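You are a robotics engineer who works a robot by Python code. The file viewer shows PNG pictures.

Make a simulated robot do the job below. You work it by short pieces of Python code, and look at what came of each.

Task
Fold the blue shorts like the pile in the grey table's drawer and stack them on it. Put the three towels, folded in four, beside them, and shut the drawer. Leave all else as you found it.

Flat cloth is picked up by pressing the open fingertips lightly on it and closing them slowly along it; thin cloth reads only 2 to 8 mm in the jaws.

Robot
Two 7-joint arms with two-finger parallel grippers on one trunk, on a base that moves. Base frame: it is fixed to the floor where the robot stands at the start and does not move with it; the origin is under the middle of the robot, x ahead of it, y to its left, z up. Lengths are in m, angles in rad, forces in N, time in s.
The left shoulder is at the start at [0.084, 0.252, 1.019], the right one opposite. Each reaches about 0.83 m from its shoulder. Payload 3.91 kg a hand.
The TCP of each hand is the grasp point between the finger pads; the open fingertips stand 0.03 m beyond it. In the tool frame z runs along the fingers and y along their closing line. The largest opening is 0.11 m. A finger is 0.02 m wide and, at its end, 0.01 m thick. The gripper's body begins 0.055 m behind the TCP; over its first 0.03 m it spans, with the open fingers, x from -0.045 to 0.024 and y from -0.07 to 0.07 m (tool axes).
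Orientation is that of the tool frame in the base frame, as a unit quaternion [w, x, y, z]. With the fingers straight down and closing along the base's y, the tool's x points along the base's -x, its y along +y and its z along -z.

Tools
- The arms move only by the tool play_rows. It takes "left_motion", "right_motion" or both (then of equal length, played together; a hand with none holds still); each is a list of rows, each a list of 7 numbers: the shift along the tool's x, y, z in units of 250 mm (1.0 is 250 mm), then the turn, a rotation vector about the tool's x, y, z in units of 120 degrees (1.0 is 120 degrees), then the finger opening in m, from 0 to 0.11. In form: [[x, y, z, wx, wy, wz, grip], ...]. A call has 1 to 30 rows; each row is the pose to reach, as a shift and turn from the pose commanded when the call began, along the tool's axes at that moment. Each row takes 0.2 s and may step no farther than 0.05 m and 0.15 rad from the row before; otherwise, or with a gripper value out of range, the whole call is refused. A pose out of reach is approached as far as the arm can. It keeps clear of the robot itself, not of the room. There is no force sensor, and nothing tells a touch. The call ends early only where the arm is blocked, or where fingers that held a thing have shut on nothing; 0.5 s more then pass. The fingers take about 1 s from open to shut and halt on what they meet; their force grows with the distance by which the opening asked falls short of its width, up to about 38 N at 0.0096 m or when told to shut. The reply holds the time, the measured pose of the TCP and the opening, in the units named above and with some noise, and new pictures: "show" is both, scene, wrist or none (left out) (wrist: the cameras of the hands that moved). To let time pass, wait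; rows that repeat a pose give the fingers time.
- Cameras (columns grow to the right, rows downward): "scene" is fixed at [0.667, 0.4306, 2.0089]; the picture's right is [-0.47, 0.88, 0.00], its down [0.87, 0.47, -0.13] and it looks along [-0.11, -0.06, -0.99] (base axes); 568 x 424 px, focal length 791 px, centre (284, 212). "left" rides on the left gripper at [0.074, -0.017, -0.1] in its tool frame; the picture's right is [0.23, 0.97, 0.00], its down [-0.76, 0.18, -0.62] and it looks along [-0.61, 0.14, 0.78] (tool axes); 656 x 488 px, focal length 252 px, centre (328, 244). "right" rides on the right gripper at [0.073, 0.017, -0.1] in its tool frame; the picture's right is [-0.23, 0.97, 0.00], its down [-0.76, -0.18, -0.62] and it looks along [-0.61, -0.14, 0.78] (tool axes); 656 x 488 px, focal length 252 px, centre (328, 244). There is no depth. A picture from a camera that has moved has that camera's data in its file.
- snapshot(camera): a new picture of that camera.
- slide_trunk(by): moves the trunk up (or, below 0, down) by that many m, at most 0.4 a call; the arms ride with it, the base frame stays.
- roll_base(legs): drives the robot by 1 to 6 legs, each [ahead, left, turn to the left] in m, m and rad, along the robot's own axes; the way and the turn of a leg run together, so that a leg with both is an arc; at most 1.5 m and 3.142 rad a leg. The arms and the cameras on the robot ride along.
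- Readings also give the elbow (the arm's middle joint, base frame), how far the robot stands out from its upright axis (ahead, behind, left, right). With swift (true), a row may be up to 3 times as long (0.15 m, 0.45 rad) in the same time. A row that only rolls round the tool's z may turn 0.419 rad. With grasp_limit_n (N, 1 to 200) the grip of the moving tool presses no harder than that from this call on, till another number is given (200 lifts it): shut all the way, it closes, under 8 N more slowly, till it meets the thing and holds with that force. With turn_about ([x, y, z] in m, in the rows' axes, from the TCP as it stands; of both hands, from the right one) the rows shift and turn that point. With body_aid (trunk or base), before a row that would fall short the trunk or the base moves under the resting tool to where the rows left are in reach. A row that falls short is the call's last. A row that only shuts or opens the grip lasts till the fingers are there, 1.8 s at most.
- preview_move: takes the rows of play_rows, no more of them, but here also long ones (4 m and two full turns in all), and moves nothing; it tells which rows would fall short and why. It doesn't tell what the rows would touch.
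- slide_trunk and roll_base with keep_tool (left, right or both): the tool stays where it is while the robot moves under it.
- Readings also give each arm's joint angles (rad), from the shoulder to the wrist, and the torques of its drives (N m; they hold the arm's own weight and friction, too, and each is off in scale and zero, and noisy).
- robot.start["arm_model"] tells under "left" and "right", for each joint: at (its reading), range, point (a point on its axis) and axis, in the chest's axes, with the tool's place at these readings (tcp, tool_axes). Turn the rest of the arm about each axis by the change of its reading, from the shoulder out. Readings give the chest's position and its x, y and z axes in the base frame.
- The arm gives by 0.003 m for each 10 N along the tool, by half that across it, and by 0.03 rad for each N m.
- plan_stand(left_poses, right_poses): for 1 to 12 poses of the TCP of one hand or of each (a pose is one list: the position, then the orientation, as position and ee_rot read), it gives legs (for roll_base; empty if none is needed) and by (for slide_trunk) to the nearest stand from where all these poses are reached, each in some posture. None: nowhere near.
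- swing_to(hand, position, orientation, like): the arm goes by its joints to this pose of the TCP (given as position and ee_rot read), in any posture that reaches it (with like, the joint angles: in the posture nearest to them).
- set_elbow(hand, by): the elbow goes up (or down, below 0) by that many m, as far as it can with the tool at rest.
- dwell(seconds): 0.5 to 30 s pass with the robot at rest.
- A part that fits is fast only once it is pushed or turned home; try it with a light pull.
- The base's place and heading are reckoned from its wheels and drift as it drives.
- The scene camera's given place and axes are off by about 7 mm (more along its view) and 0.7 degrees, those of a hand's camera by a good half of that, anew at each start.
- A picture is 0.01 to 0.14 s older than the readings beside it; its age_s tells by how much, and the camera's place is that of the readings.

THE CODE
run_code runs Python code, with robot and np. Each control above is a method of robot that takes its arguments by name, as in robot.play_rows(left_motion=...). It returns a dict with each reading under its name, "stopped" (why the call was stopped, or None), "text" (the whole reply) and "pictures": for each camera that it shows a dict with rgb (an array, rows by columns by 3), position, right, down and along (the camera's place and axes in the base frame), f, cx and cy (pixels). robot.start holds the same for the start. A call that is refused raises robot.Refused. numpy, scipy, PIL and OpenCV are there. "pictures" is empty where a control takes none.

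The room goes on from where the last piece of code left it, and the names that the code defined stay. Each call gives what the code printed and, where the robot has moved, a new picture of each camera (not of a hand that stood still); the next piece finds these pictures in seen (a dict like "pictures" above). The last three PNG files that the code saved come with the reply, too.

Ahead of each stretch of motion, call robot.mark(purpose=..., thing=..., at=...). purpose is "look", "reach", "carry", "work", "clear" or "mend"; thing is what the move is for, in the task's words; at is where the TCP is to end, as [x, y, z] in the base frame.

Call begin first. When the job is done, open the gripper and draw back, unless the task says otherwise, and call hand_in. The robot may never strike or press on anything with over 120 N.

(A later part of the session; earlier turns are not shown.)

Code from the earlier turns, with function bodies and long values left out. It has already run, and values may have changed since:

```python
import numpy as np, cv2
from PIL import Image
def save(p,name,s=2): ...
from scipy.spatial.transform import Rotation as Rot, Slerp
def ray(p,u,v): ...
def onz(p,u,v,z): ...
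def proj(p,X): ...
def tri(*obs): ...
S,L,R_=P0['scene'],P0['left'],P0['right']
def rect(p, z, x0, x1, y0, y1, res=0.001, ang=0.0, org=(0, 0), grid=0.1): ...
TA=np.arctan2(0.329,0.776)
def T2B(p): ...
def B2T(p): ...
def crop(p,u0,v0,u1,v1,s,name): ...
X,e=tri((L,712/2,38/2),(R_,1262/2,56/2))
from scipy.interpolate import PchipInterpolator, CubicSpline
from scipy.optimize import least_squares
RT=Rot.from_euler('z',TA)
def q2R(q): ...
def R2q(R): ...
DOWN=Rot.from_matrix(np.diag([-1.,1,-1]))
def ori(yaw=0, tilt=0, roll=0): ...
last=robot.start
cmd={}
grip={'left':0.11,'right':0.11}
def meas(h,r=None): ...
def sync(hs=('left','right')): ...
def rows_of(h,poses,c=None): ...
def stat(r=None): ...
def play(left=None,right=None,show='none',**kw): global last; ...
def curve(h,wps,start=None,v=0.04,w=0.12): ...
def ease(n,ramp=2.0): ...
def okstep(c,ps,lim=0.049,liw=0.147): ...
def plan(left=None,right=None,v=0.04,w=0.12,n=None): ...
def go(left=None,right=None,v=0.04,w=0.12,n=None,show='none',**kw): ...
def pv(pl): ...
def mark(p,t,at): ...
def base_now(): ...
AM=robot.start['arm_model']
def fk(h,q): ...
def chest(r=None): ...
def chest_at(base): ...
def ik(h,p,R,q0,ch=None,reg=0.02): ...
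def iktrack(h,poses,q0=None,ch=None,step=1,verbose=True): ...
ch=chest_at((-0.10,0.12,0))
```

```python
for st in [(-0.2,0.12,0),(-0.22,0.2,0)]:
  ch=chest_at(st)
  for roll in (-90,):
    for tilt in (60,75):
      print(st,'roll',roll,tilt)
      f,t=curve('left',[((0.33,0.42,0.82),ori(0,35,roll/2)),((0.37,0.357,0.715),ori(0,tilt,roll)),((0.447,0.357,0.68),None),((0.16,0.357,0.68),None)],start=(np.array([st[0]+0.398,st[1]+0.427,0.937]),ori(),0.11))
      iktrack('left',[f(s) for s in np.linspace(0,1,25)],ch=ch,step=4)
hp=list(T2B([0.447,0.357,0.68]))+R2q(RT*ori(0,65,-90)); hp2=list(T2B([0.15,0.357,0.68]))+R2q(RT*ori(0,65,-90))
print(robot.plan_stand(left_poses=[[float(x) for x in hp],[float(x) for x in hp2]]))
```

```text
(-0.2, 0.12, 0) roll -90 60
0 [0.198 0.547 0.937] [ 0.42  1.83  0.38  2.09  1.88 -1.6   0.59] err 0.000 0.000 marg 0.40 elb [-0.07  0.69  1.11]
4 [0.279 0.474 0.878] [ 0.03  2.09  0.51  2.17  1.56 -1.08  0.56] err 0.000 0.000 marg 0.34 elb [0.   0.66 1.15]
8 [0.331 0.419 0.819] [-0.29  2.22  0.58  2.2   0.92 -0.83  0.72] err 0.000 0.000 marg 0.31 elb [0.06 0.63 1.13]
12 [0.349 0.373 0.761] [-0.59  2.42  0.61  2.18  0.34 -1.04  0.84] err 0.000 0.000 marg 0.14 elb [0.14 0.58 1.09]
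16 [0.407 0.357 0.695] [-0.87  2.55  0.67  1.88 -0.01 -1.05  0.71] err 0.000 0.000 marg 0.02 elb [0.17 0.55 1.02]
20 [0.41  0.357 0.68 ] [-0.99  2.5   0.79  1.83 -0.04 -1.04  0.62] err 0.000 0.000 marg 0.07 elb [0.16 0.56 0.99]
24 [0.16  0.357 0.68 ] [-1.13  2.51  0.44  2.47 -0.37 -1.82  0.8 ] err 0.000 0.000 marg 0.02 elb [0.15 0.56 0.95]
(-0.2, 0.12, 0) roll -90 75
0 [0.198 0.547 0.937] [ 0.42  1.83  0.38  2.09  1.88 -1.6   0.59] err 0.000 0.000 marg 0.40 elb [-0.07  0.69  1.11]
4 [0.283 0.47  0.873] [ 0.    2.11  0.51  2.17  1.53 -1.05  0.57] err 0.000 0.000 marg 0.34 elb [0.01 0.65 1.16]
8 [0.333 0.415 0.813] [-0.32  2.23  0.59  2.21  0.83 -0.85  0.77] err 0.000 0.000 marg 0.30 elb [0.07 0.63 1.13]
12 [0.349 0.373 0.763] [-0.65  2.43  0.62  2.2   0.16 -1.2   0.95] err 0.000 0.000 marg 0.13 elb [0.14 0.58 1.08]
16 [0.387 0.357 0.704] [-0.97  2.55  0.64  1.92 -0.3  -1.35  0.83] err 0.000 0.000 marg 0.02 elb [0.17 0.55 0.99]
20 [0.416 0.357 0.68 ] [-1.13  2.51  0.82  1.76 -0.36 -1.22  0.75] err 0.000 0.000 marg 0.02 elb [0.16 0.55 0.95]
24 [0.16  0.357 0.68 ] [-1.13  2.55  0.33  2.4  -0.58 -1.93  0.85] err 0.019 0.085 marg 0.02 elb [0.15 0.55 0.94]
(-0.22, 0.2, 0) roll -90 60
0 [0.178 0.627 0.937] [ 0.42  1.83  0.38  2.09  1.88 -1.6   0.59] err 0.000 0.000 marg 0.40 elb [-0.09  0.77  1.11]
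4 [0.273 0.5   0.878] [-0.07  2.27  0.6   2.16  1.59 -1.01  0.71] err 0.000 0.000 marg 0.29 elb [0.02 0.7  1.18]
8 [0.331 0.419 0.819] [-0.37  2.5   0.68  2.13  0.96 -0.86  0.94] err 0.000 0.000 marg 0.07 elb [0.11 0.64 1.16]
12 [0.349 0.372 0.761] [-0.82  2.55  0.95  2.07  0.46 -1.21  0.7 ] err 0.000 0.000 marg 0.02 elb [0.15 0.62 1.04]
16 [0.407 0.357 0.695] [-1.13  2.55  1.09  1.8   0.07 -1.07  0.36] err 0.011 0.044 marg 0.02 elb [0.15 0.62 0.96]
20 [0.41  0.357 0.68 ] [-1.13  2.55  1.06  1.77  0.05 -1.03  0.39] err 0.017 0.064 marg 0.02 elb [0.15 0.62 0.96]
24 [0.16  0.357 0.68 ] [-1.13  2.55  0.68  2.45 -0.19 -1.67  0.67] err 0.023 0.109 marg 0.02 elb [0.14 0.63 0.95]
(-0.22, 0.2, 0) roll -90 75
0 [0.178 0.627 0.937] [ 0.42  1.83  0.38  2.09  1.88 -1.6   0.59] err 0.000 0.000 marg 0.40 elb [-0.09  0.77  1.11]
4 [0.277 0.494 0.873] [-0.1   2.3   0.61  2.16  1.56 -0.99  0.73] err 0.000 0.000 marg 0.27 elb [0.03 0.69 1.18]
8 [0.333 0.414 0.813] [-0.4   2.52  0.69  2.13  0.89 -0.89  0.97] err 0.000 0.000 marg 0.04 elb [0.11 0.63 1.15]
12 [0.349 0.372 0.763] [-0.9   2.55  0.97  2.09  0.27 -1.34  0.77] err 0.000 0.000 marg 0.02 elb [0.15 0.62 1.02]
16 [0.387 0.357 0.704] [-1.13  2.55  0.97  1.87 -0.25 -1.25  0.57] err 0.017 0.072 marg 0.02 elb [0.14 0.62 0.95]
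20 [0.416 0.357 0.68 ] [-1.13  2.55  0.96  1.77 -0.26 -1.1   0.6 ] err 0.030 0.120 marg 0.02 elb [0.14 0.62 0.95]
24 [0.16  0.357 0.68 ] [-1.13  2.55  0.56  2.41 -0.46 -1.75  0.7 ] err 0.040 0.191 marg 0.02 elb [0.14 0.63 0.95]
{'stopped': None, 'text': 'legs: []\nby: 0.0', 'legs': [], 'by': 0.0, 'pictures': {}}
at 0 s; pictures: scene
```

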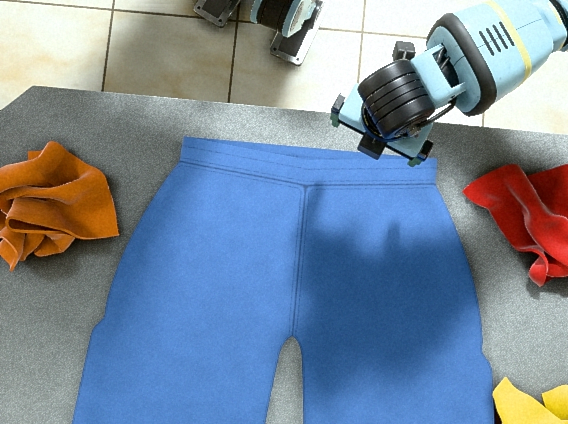

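```python
def roll_to(a,b,hd=0,**kw):
    global last
    b0=base_now(); th=np.radians(hd)-b0[2]
    d=Rot.from_euler('z',-(b0[2]+th/2)).apply([a-b0[0],b-b0[1],0])[:2]
    if abs(th)>1e-3: d=d*(th/2)/np.sin(th/2)
    last=robot.roll_base(legs=[[float(d[0]),float(d[1]),float(th)]],**kw); sync(); stat(); return last
mark('reach','drawer',(0.22,0.547,0.937))
r=roll_to(-0.18,0.12,0); print(r['text'])
```

```text
t 3.2 stopped: None
  left [0.2175 0.5484 0.9372] cmd [0.2175 0.5484 0.9372] z [ 0.01  0.   -1.  ] w 0.1099 q [0.44, 1.805, 0.374, 2.089, 1.864, -1.625, 0.592] elb [-0.05  0.7   1.1 ]
  right [0.1166 0.1308 1.0407] cmd [0.1166 0.1308 1.0407] z [-0.   -0.01 -1.  ] w 0.1099 q [2.529, 0.14, -1.175, 1.988, -1.052, 1.81, -1.159] elb [ 0.21 -0.15  1.14]
  base [-0.1842  0.1236] -0.3 chest [-0.1147  0.1228  1.0303] out [0.47, 0.32, 0.65, 0.34]
clock: 3.2
left_position: [-0.0138, 0.5898, 0.9372]
left_ee_rot: [0.003, -0.198, 0.98, 0.002]
left_gripper_width: 0.1099
left_joint angles: [0.44, 1.805, 0.374, 2.089, 1.864, -1.625, 0.592]
left_joint torques: [8.63, 8.65, 6.93, -3.85, 0.04, -0.13, 0.18]
left_elbow: [-0.3211, 0.6198, 1.1009]
right_position: [0.0563, 0.1659, 1.0407]
right_ee_rot: [-0.001, -0.196, 0.981, -0.003]
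right_gripper_width: 0.1099
right_joint angles: [2.529, 0.14, -1.175, 1.988, -1.052, 1.81, -1.159]
right_joint torques: [11.65, 1.35, 7.21, -3.04, -0.13, -0.11, -0.08]
right_elbow: [0.2511, -0.056, 1.1449]
trunk travel left (down, up): [-0.279, 0.235]
robot x, y, heading: [-0.2178, 0.0419, 0.395]
stands out: [0.47, 0.32, 0.65, 0.34]
chest position: [-0.1535, 0.0683, 1.0303]
chest axes: [[0.7583, 0.3167, -0.5697], [-0.3853, 0.9228, 0.0001], [0.5258, 0.2195, 0.8218]]
at 3 s; pictures: scene, right, left
```

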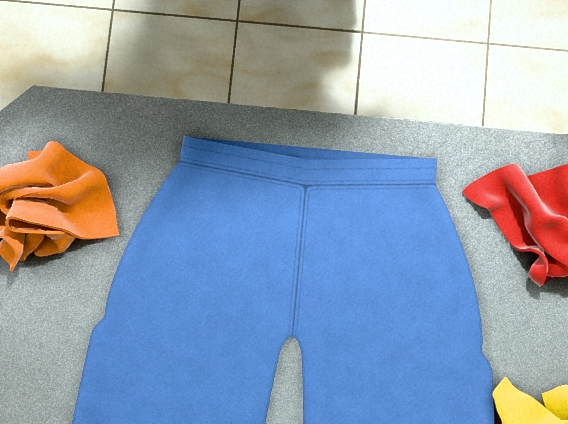

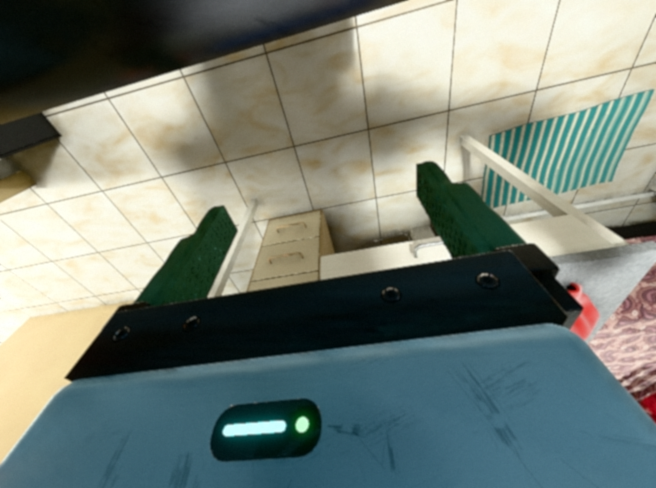

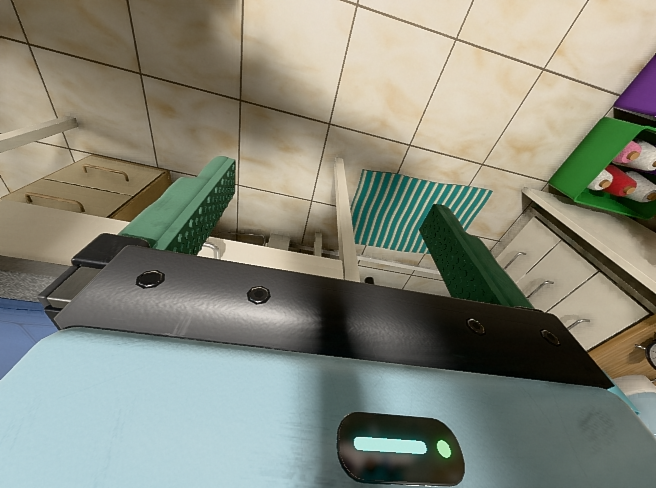

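```python
P1=dict(seen)
def save180(p,name,s=2): save(p['rgb'][::-1,::-1].copy(),name,s)
save180(P1['left'],'a.png'); save180(P1['right'],'b.png')
for roll in (-90,90):
  for tilt in (60,75):
    pl=plan(left=[((0.31,0.43,0.83),ori(0,35,roll/2),0.08),((0.37,0.357,0.715),ori(0,tilt,roll),0.06),((0.447,0.357,0.68),None),((0.16,0.357,0.68),None)])
    print(roll,tilt); pv(pl)
```

```text
-90 60
43 rows: every row is in reach
-90 75
45 rows: left hand would fall short: row 29, 30 (row 29: joint 1, 2 at its end (1 is at the shoulder); short by 0.013 m and 0.0 rad; another posture of the arm reaches the last pose; with body_aid the robot looks for a place from which the rows are in reach)
90 60
43 rows: left hand would fall short: row 17, 18, 19, 20, 21, 22, 23, 24, 25, 26, 27, 28, 29, 30 (row 17: joint 1, 7 at its end (1 is at the shoulder); short by 0.011 m and 0.07 rad; another posture of the arm reaches the last pose; with body_aid the robot looks for a place from which the rows are in reach)
90 75
45 rows: left hand would fall short: row 16, 17, 18, 19, 20, 21, 22, 23, 24, 25, 26, 27, 28, 29, 30 (row 16: joint 1, 7 at its end (1 is at the shoulder); short by 0.009 m and 0.07 rad; another posture of the arm reaches the last pose; with body_aid the robot looks for a place from which the rows are in reach)
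at 3 s; pictures: scene, a.png, b.png
```

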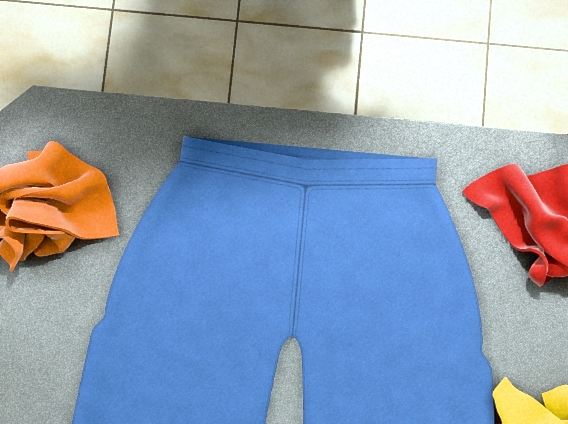

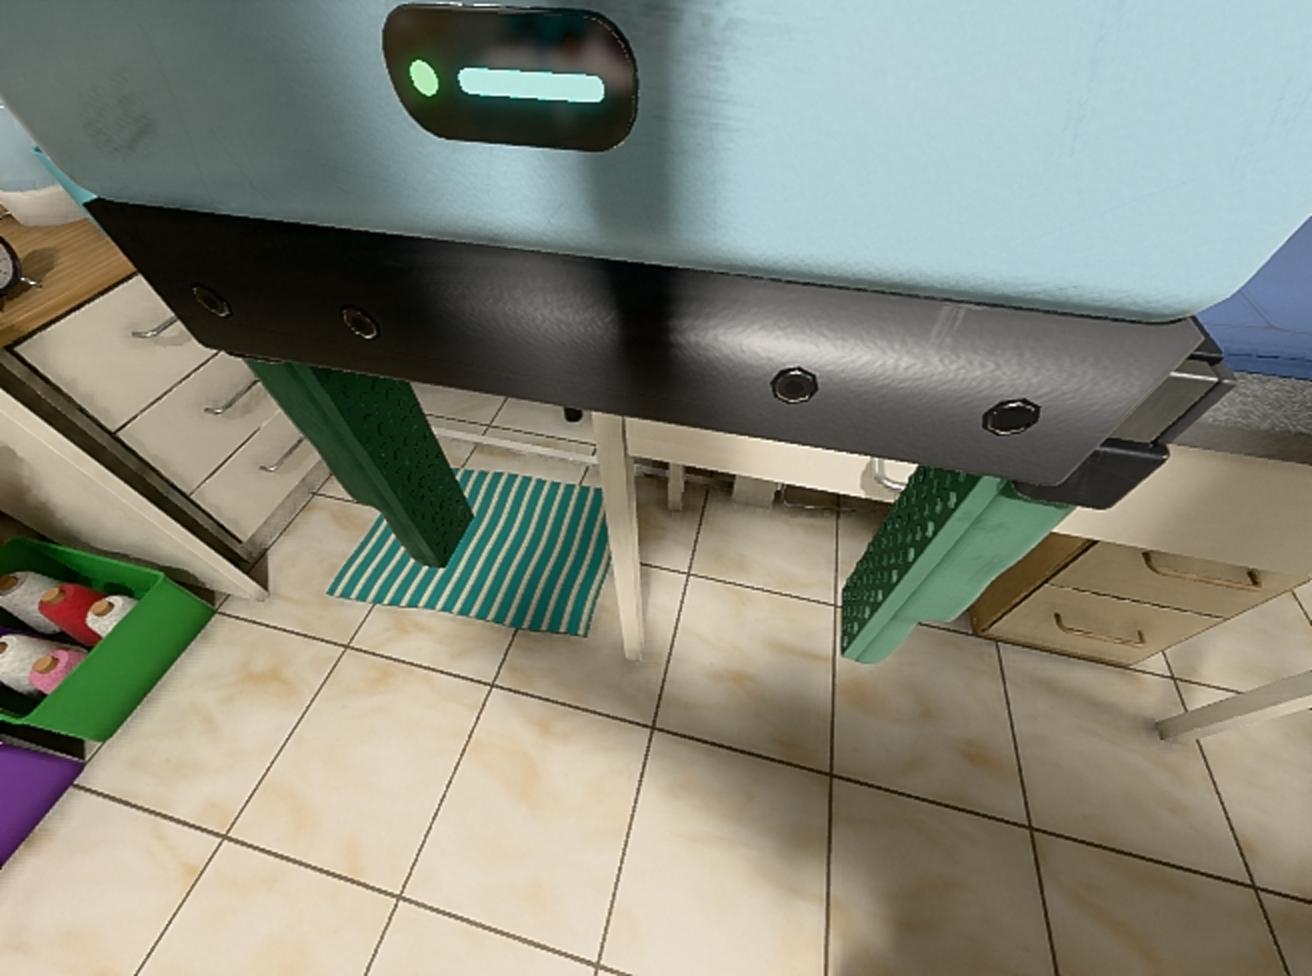

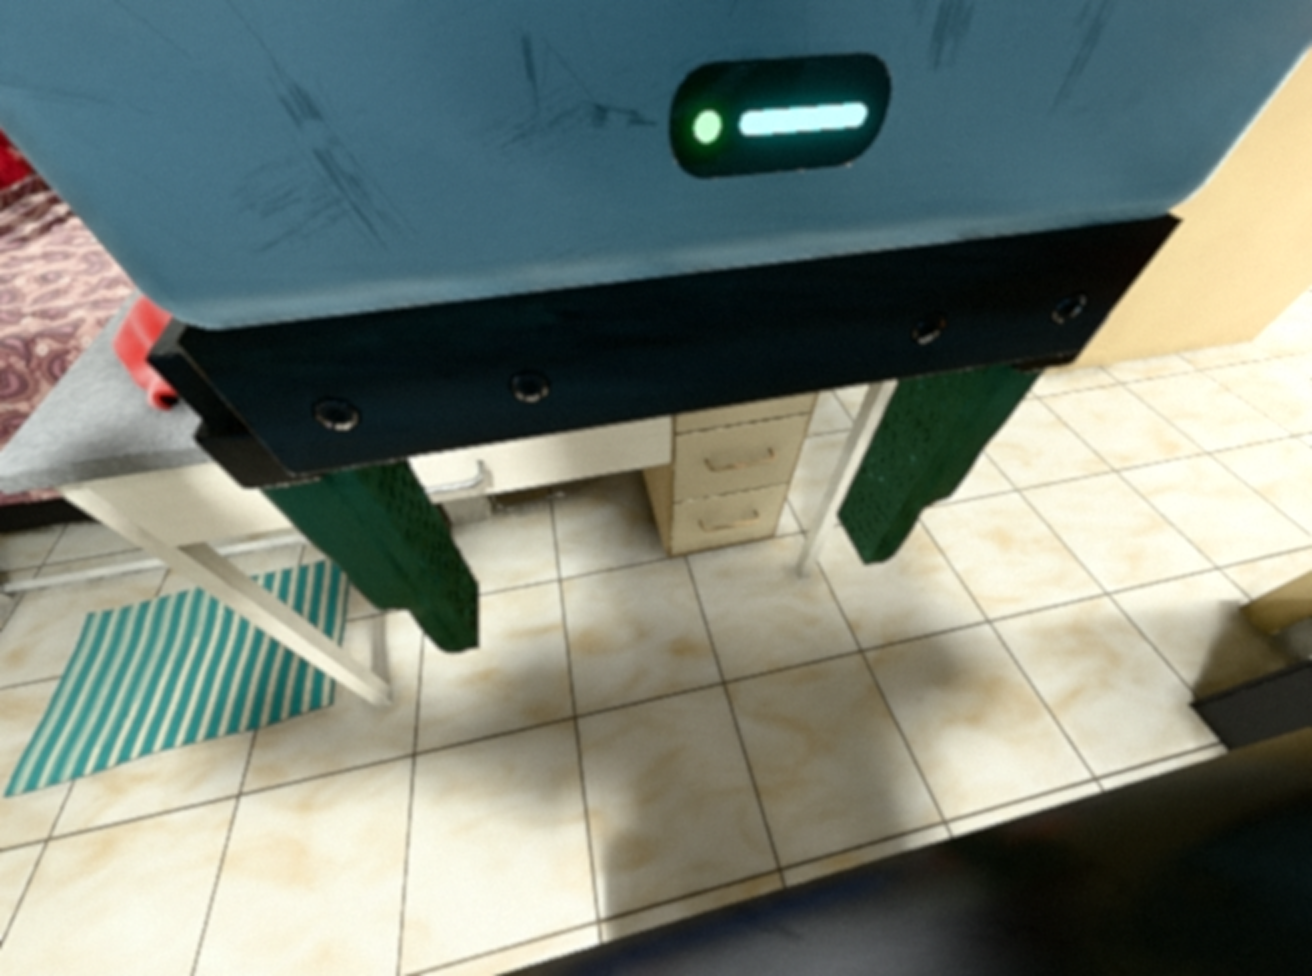

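```python
OH=ori(0,68,-90)
pl=plan(left=[((0.31,0.43,0.83),ori(0,38,-45),0.08),((0.37,0.357,0.715),OH,0.045),((0.437,0.357,0.684),None),((0.16,0.357,0.684),None)]); pv(pl)
mark('reach','drawer handle',(0.37,0.357,0.712))
r=go(left=[((0.30,0.43,0.82),ori(0,38,-45),0.08),((0.37,0.357,0.712),OH,0.045)],w=0.135); stat()
```

```text
43 rows: left hand would fall short: row 29, 30 (row 29: joint 1, 2 at its end (1 is at the shoulder); short by 0.012 m and 0.0 rad; another posture of the arm reaches the last pose; with body_aid the robot looks for a place from which the rows are in reach)
t 6.9 stopped: None
  left [0.3687 0.3576 0.7108] cmd [0.37  0.357 0.712] z [ 0.93 -0.   -0.37] w 0.0466 q [-0.922, 2.463, 0.646, 2.086, -0.213, -1.333, 0.742] elb [0.17 0.57 1.01]
  right [0.1158 0.1311 1.0408] cmd [0.1166 0.1308 1.0407] z [-0.   -0.01 -1.  ] w 0.1099 q [2.529, 0.14, -1.175, 1.986, -1.052, 1.812, -1.159] elb [ 0.21 -0.15  1.15]
  base [-0.1844  0.1237] -0.3 chest [-0.1154  0.1232  1.0301] out [0.59, 0.32, 0.53, 0.34]
at 7 s; pictures: scene, left
```

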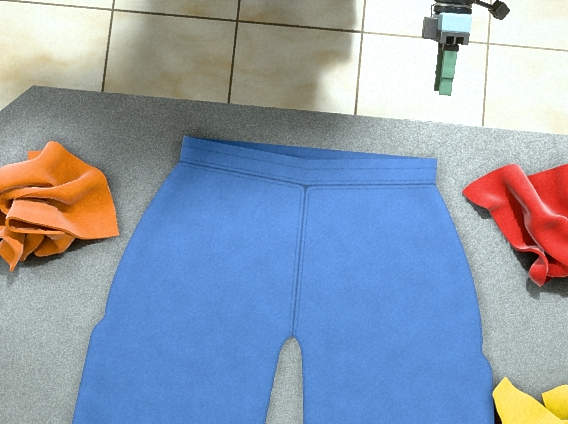

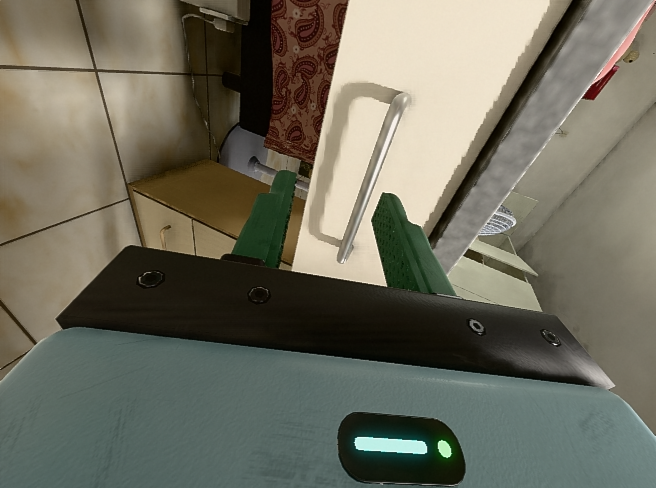

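```python
P2=dict(seen); L2=P2['left']
def ont(p,u,v,axis,val):
    o,d=ray(p,u,v); o,d=B2T(o),B2T(d); return o+d*(val-o[axis])/d[axis]
def projT(p,X): return proj(p,T2B(X))
print(B2T(L2['position']))
for a in (0.44,0.45,0.46):
    print(a,[ont(L2,u,v,0,a) for u,v in [(400,104),(374,172),(342,259)]])
for a in (0.48,0.49):
    print('front',a,[ont(L2,u,v,0,a) for u,v in [(402,99),(348,0),(305,210),(572,0),(425,235)]])
print('edge',[ont(L2,u,v,0,0.463) for u,v in [(592,0),(437,250),(650,20),(448,272)]])
crop(L2,260,60,460,280,4,'a.png'); crop(P1['left'],170,210,270,290,8,'b.png'); crop(P1['right'],390,210,470,280,8,'c.png')
```

```text
[0.2687 0.432  0.7321]
0.44 [array([0.44  , 0.4145, 0.7138]), array([0.44  , 0.3718, 0.713 ]), array([0.44  , 0.2892, 0.7126])]
0.45 [array([0.45  , 0.4135, 0.7127]), array([0.45  , 0.3683, 0.7119]), array([0.45  , 0.2808, 0.7115])]
0.46 [array([0.46  , 0.4125, 0.7116]), array([0.46  , 0.3648, 0.7108]), array([0.46  , 0.2725, 0.7104])]
front 0.48 [array([0.48  , 0.4137, 0.7096]), array([0.48  , 0.4561, 0.6549]), array([0.48  , 0.2955, 0.6548]), array([0.48  , 0.4776, 0.7746]), array([0.48  , 0.3209, 0.771 ])]
front 0.49 [array([0.49  , 0.4129, 0.7086]), array([0.49  , 0.4572, 0.6512]), array([0.49  , 0.2891, 0.6512]), array([0.49  , 0.4797, 0.7766]), array([0.49  , 0.3157, 0.7729])]
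edge [array([0.463 , 0.4753, 0.7789]), array([0.463 , 0.3212, 0.7824]), array([0.463 , 0.4733, 0.8051]), array([0.463 , 0.3053, 0.8002])]
at 7 s; pictures: a.png, b.png, c.png
```

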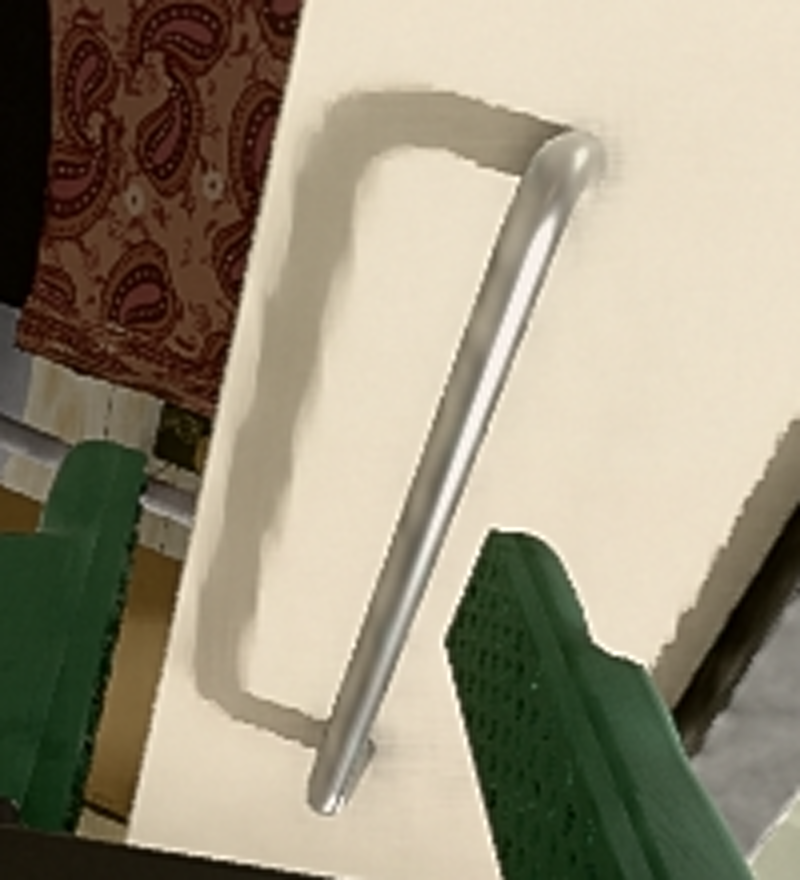

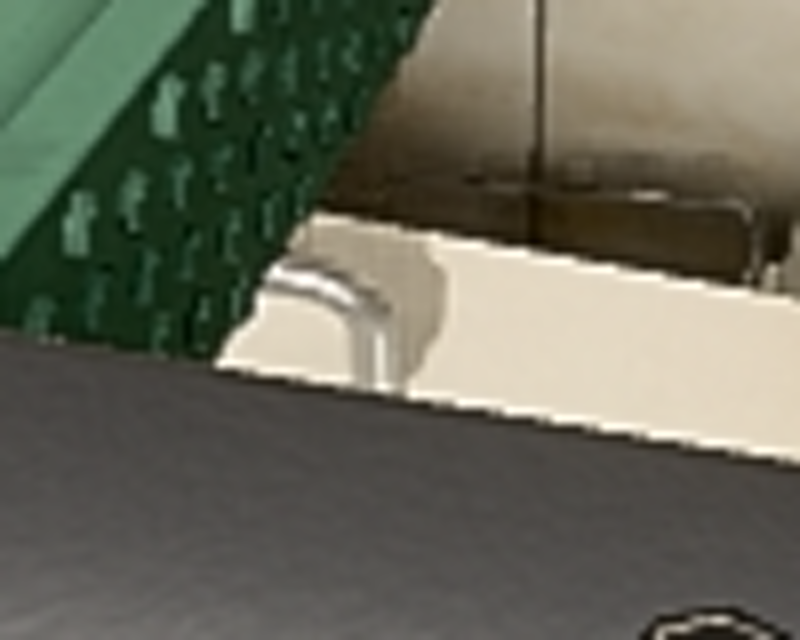

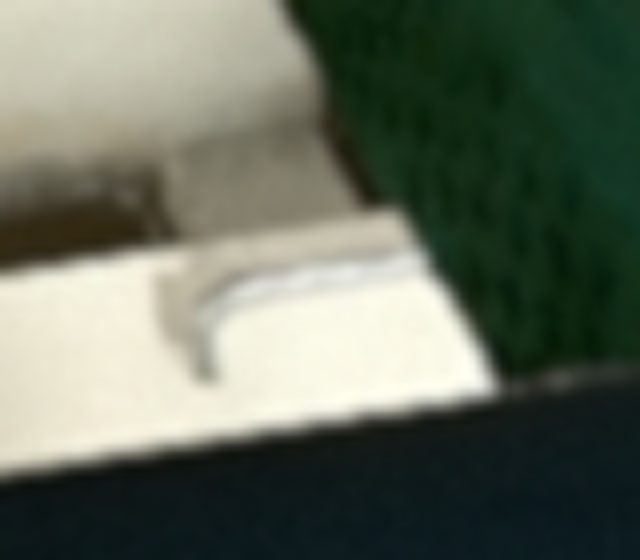

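```python
L1,R1=P1['left'],P1['right']
print('L1 bar',ont(L1,206.2,244.4,2,0.712),'L1 leg',ont(L1,217,256,2,0.711))
print('R1 bar',ont(R1,431.2,244.6,2,0.712),'foot',ont(R1,416,257.3,2,0.711))
print('L0',ont(L,425,3,2,0.712),ont(L,355,35,2,0.712),ont(L,500,10,2,0.712))
print('R0 bar',ont(R_,650,16,2,0.712),'foot',ont(R_,628,52,2,0.711))
print('L1 bottom',ont(L1,250,243,2,0.653),'R1 bottom',ont(R1,400,243,2,0.653),'R0',ont(R_,450,143,2,0.653),ont(R_,600,45,2,0.653))
# finger in the scene picture
p,R=meas('left'); tip=p+R.apply([0,0.028,0.03]); tip2=p+R.apply([0,-0.028,0.03]); print(tip,tip2,projT(P2['scene'],tip),projT(P2['scene'],tip2))
crop(P2['scene'],400,0,520,140,6,'a.png')
```

```text
L1 bar [0.4435 0.3946 0.712 ] L1 leg [0.4672 0.4105 0.711 ]
R1 bar [0.4246 0.2836 0.712 ] foot [0.4555 0.251  0.711 ]
L0 [0.4455 0.346  0.712 ] [0.4575 0.2791 0.712 ] [0.4625 0.4165 0.712 ]
R0 bar [0.4326 0.2765 0.712 ] foot [0.4615 0.2551 0.711 ]
L1 bottom [0.4755 0.4531 0.653 ] R1 bottom [0.4545 0.2278 0.653 ] R0 [0.467  0.0319 0.653 ] [0.4591 0.2643 0.653 ]
[0.407  0.3576 0.7256] [0.3861 0.3577 0.6736] [437.4787 102.4899] [432.5729  98.8234]
at 7 s; pictures: a.png
```

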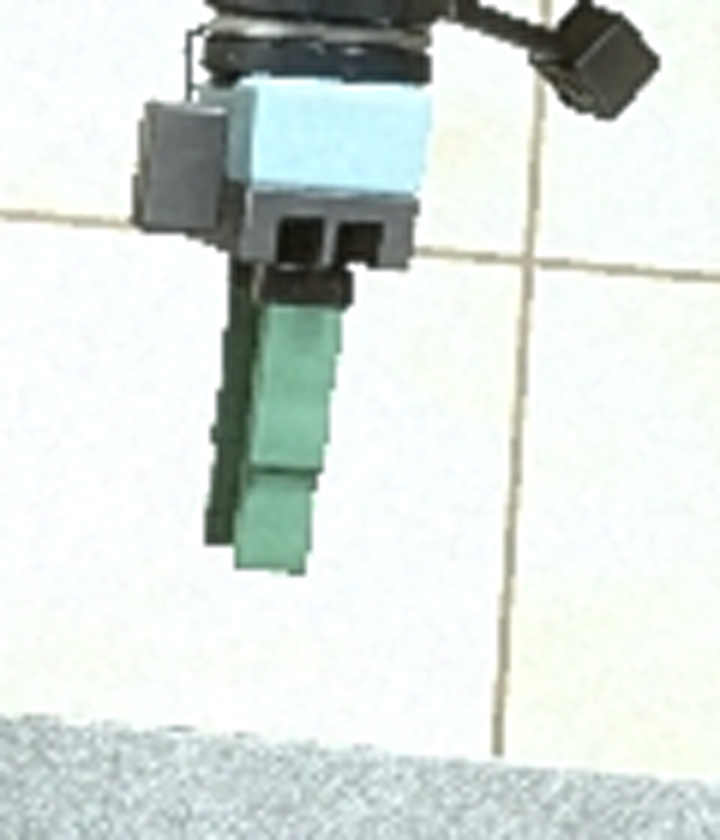

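```python
HP=np.array([0.434,0.349,0.7175])
pl=plan(left=[(HP,OH,0.036),((0.14,0.349,0.7175),None)]); pv(pl)
mark('reach','drawer handle',HP)
pl=plan(left=[((0.405,0.35,0.7225),OH,0.038),(HP,OH,0.036)],v=0.022)
pl['left']+= [(HP,OH,0.0)]
r=play(**pl,show='both'); stat()
```

```text
18 rows: left hand would fall short: row 17, 18 (row 17: joint 1, 4 at its end (1 is at the shoulder); short by 0.032 m and 0.0 rad; the last pose is in reach with the trunk moved by 0.05 m; with body_aid the robot looks for a place from which the rows are in reach)
t 9.0 stopped: None
  left [0.4335 0.35   0.7171] cmd [0.434  0.349  0.7175] z [ 0.93  0.   -0.37] w 0.0096 q [-0.941, 2.498, 0.763, 1.888, -0.134, -1.159, 0.679] elb [0.18 0.56 1.  ]
  right [0.1159 0.1312 1.0407] cmd [0.1166 0.1308 1.0407] z [-0.   -0.01 -1.  ] w 0.1099 q [2.527, 0.14, -1.175, 1.988, -1.054, 1.81, -1.159] elb [ 0.21 -0.15  1.14]
  base [-0.1844  0.1237] -0.3 chest [-0.1155  0.1232  1.0306] out [0.65, 0.32, 0.52, 0.34]
at 9 s; pictures: scene, left
```

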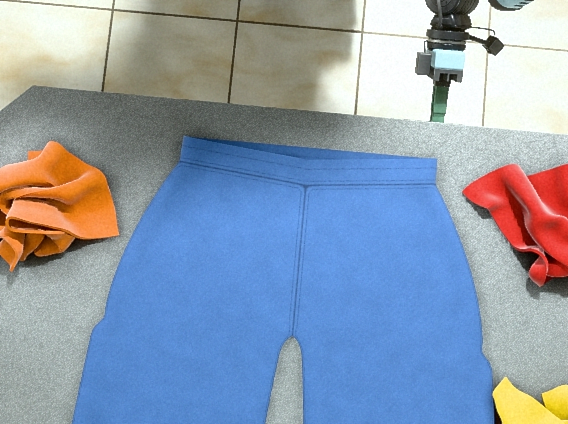

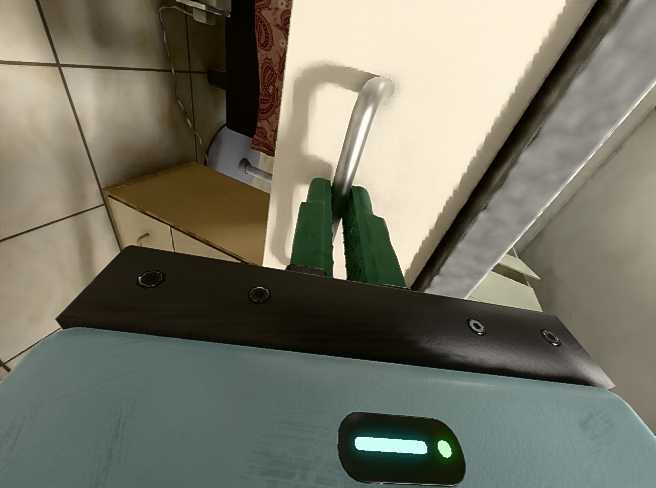

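```python
P3=dict(seen)
for a in (0.17,0.18,0.19,0.2):
    pl=plan(left=[((a,0.349,0.7175),None)],v=0.025); r=pv(pl)
    if 'every row' in r['text']: break
mark('work','drawer',(a,0.349,0.7175))
r=play(**pl,show='both'); stat(); print(last['left_joint torques'])
P4=dict(r['pictures']); P4['right']=robot.snapshot(camera='right')['pictures']['right']
save180(P4['right'],'b.png')
```

```text
13 rows: left hand would fall short: row 12, 13 (row 12: joint 1, 4 at its end (1 is at the shoulder); short by 0.01 m and 0.0 rad; the last pose is in reach with the trunk moved by 0.05 m; with body_aid the robot looks for a place from which the rows are in reach)
12 rows: left hand would fall short: row 12 (row 12: joint 1, 4 at its end (1 is at the shoulder); short by 0.007 m and 0.0 rad; the last pose is in reach with the trunk moved by 0.05 m; with body_aid the robot looks for a place from which the rows are in reach)
12 rows: every row is in reach
t 11.8 stopped: None
  left [0.1904 0.3532 0.7152] cmd [0.19   0.349  0.7175] z [ 0.93  0.01 -0.37] w 0.0096 q [-1.161, 2.445, 0.517, 2.505, -0.492, -1.911, 0.674] elb [0.16 0.58 0.94]
  right [0.1163 0.1316 1.0405] cmd [0.1166 0.1308 1.0407] z [-0.01 -0.01 -1.  ] w 0.1099 q [2.529, 0.14, -1.175, 1.988, -1.052, 1.812, -1.159] elb [ 0.21 -0.15  1.14]
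  base [-0.1844  0.1238] -0.3 chest [-0.1148  0.1238  1.03  ] out [0.47, 0.32, 0.53, 0.34]
[12.59, -0.06, 4.26, 8.95, -1.81, -0.03, 0.28]
at 12 s; pictures: scene, left, b.png
```

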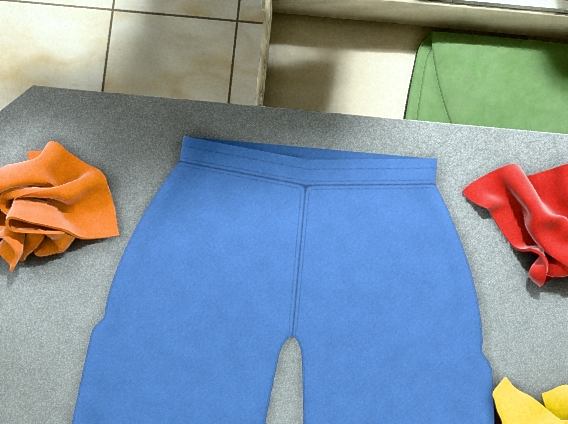

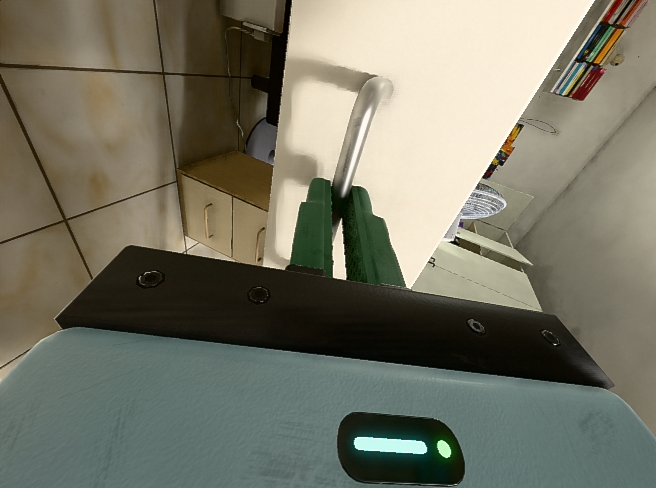

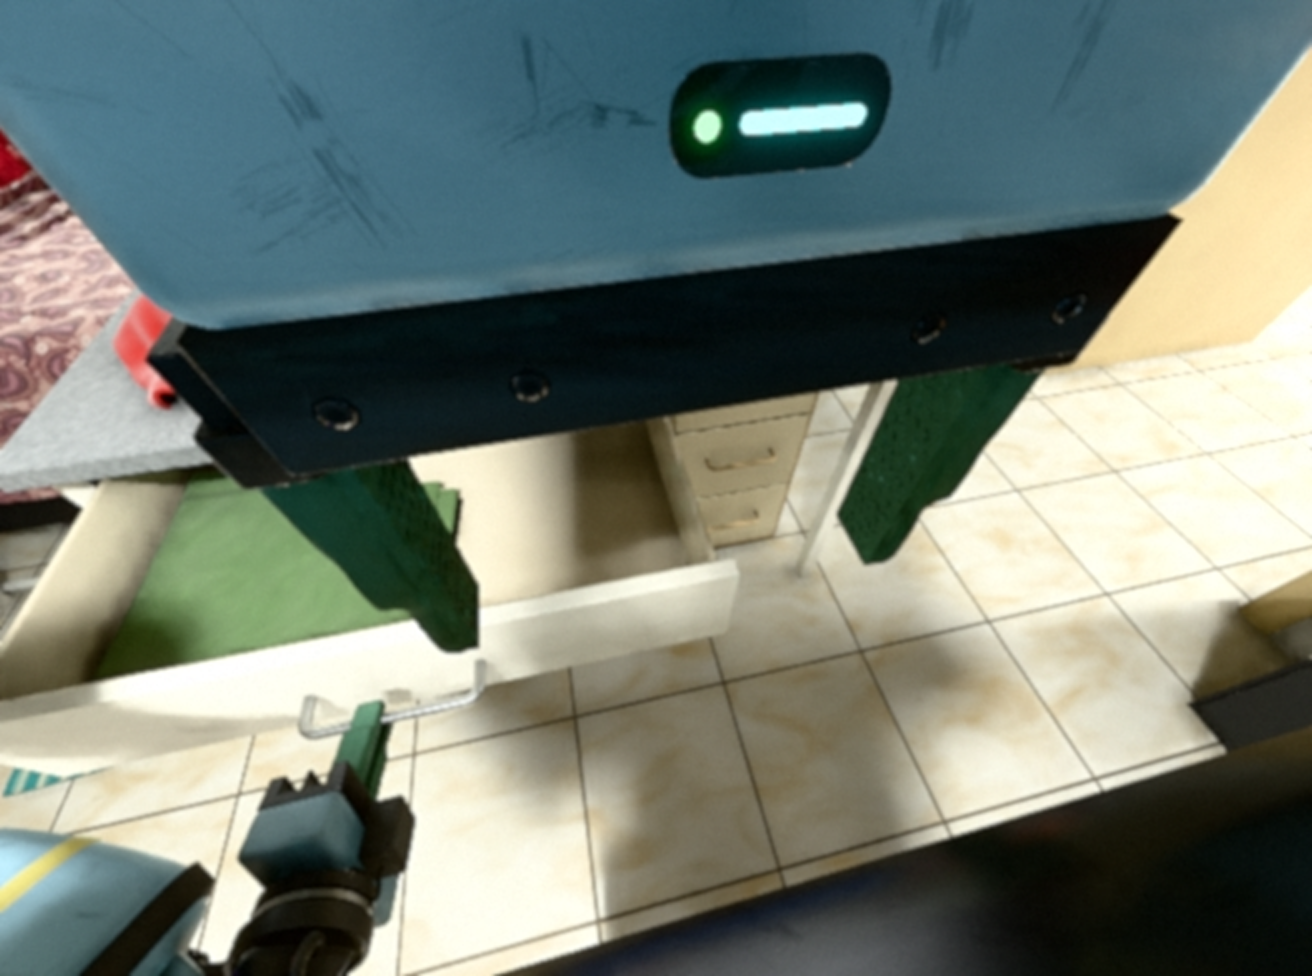

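```python
def avgsnap(cam,n=6):
    ps=[robot.snapshot(camera=cam)['pictures'][cam] for i in range(n)]
    p=dict(ps[0]); p['rgb']=np.mean([x['rgb'].astype(float) for x in ps],0).round().astype(np.uint8)
    for k in ('position','right','down','along'): p[k]=np.mean([x[k] for x in ps],0)
    return p
def rT(p,z,a0,a1,b0,b1,res=0.001,name=None,grid=0.05):
    im=rect(p,z,a0,a1,b0,b1,res,TA,grid=grid)
    if name: Image.fromarray(im).save(name)
    return im
S4=avgsnap('scene'); R4=avgsnap('right')
crop(S4,380,10,568,150,6,'a.png')
rT(S4,0.69,0.15,0.65,0.0,0.75,0.0007,'b.png'); rT(R4,0.69,0.15,0.65,0.0,0.75,0.0007,'c.png')
```

```text
at 12 s; pictures: a.png, b.png, c.png
```

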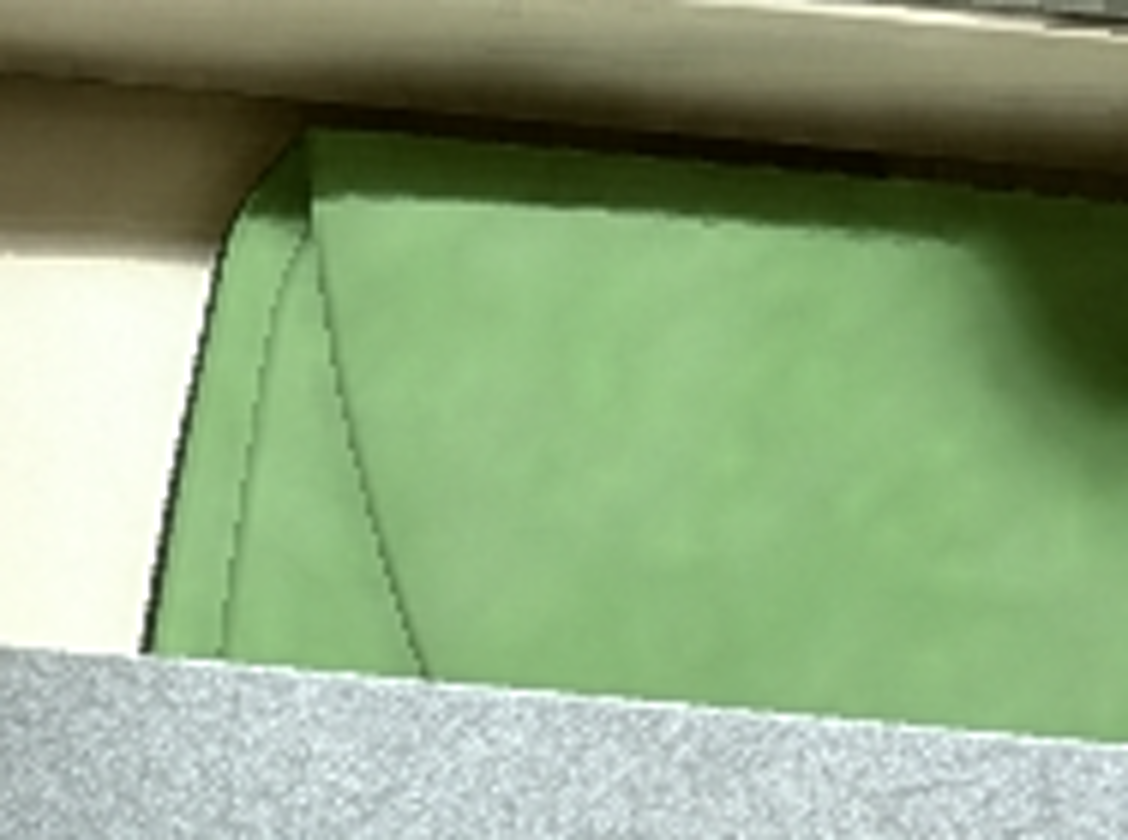

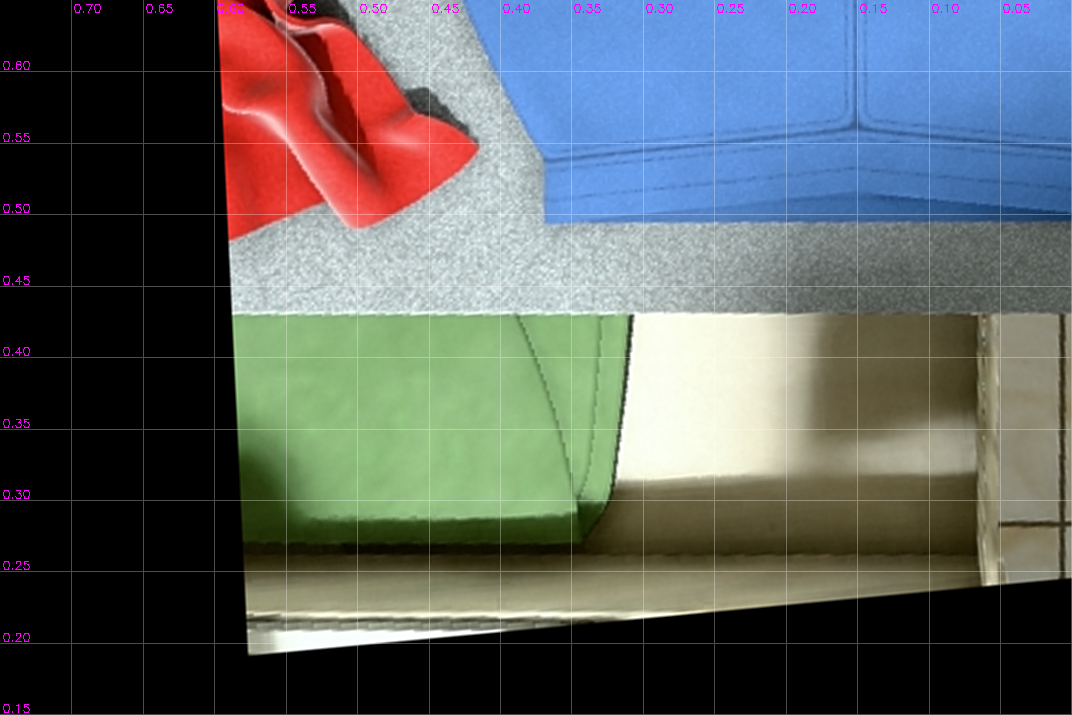

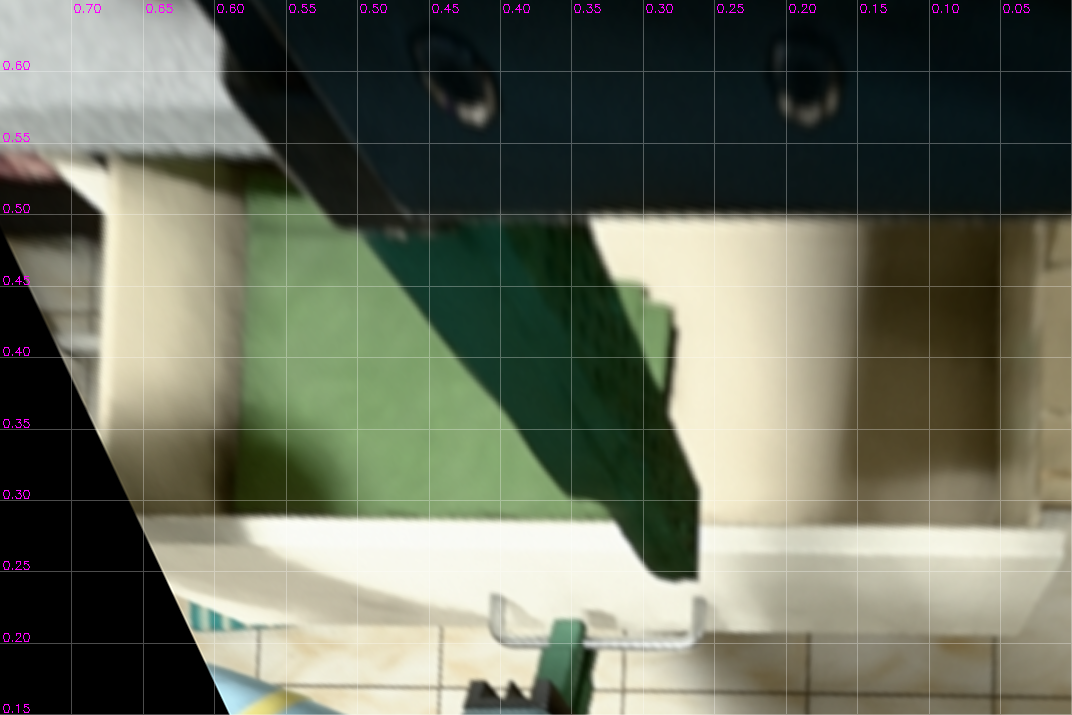

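```python
tg=np.array([0.24,0.30,0.95])
pl=plan(right=[(tg,ori(24,25,0))],w=0.11); pv(pl)
mark('look','pile in the drawer',tg)
r=play(**pl); stat()
R5=avgsnap('right'); save180(R5,'a.png'); rT(R5,0.68,0.15,0.65,0.0,0.75,0.0007,'c.png')
```

```text
8 rows: every row is in reach
t 15.0 stopped: None
  left [0.1901 0.3531 0.7153] cmd [0.19   0.349  0.7175] z [ 0.93  0.01 -0.38] w 0.0096 q [-1.162, 2.447, 0.52, 2.505, -0.487, -1.913, 0.672] elb [0.16 0.57 0.94]
  right [0.2392 0.3001 0.9502] cmd [0.24 0.3  0.95] z [ 0.39  0.17 -0.91] w 0.1099 q [2.285, -0.216, -1.349, 1.607, -1.89, 1.684, -1.787] elb [ 0.22 -0.03  1.06]
  base [-0.1844  0.1237] -0.3 chest [-0.1149  0.1238  1.0305] out [0.47, 0.32, 0.53, 0.32]
at 15 s; pictures: scene, right, a.png, c.png
```

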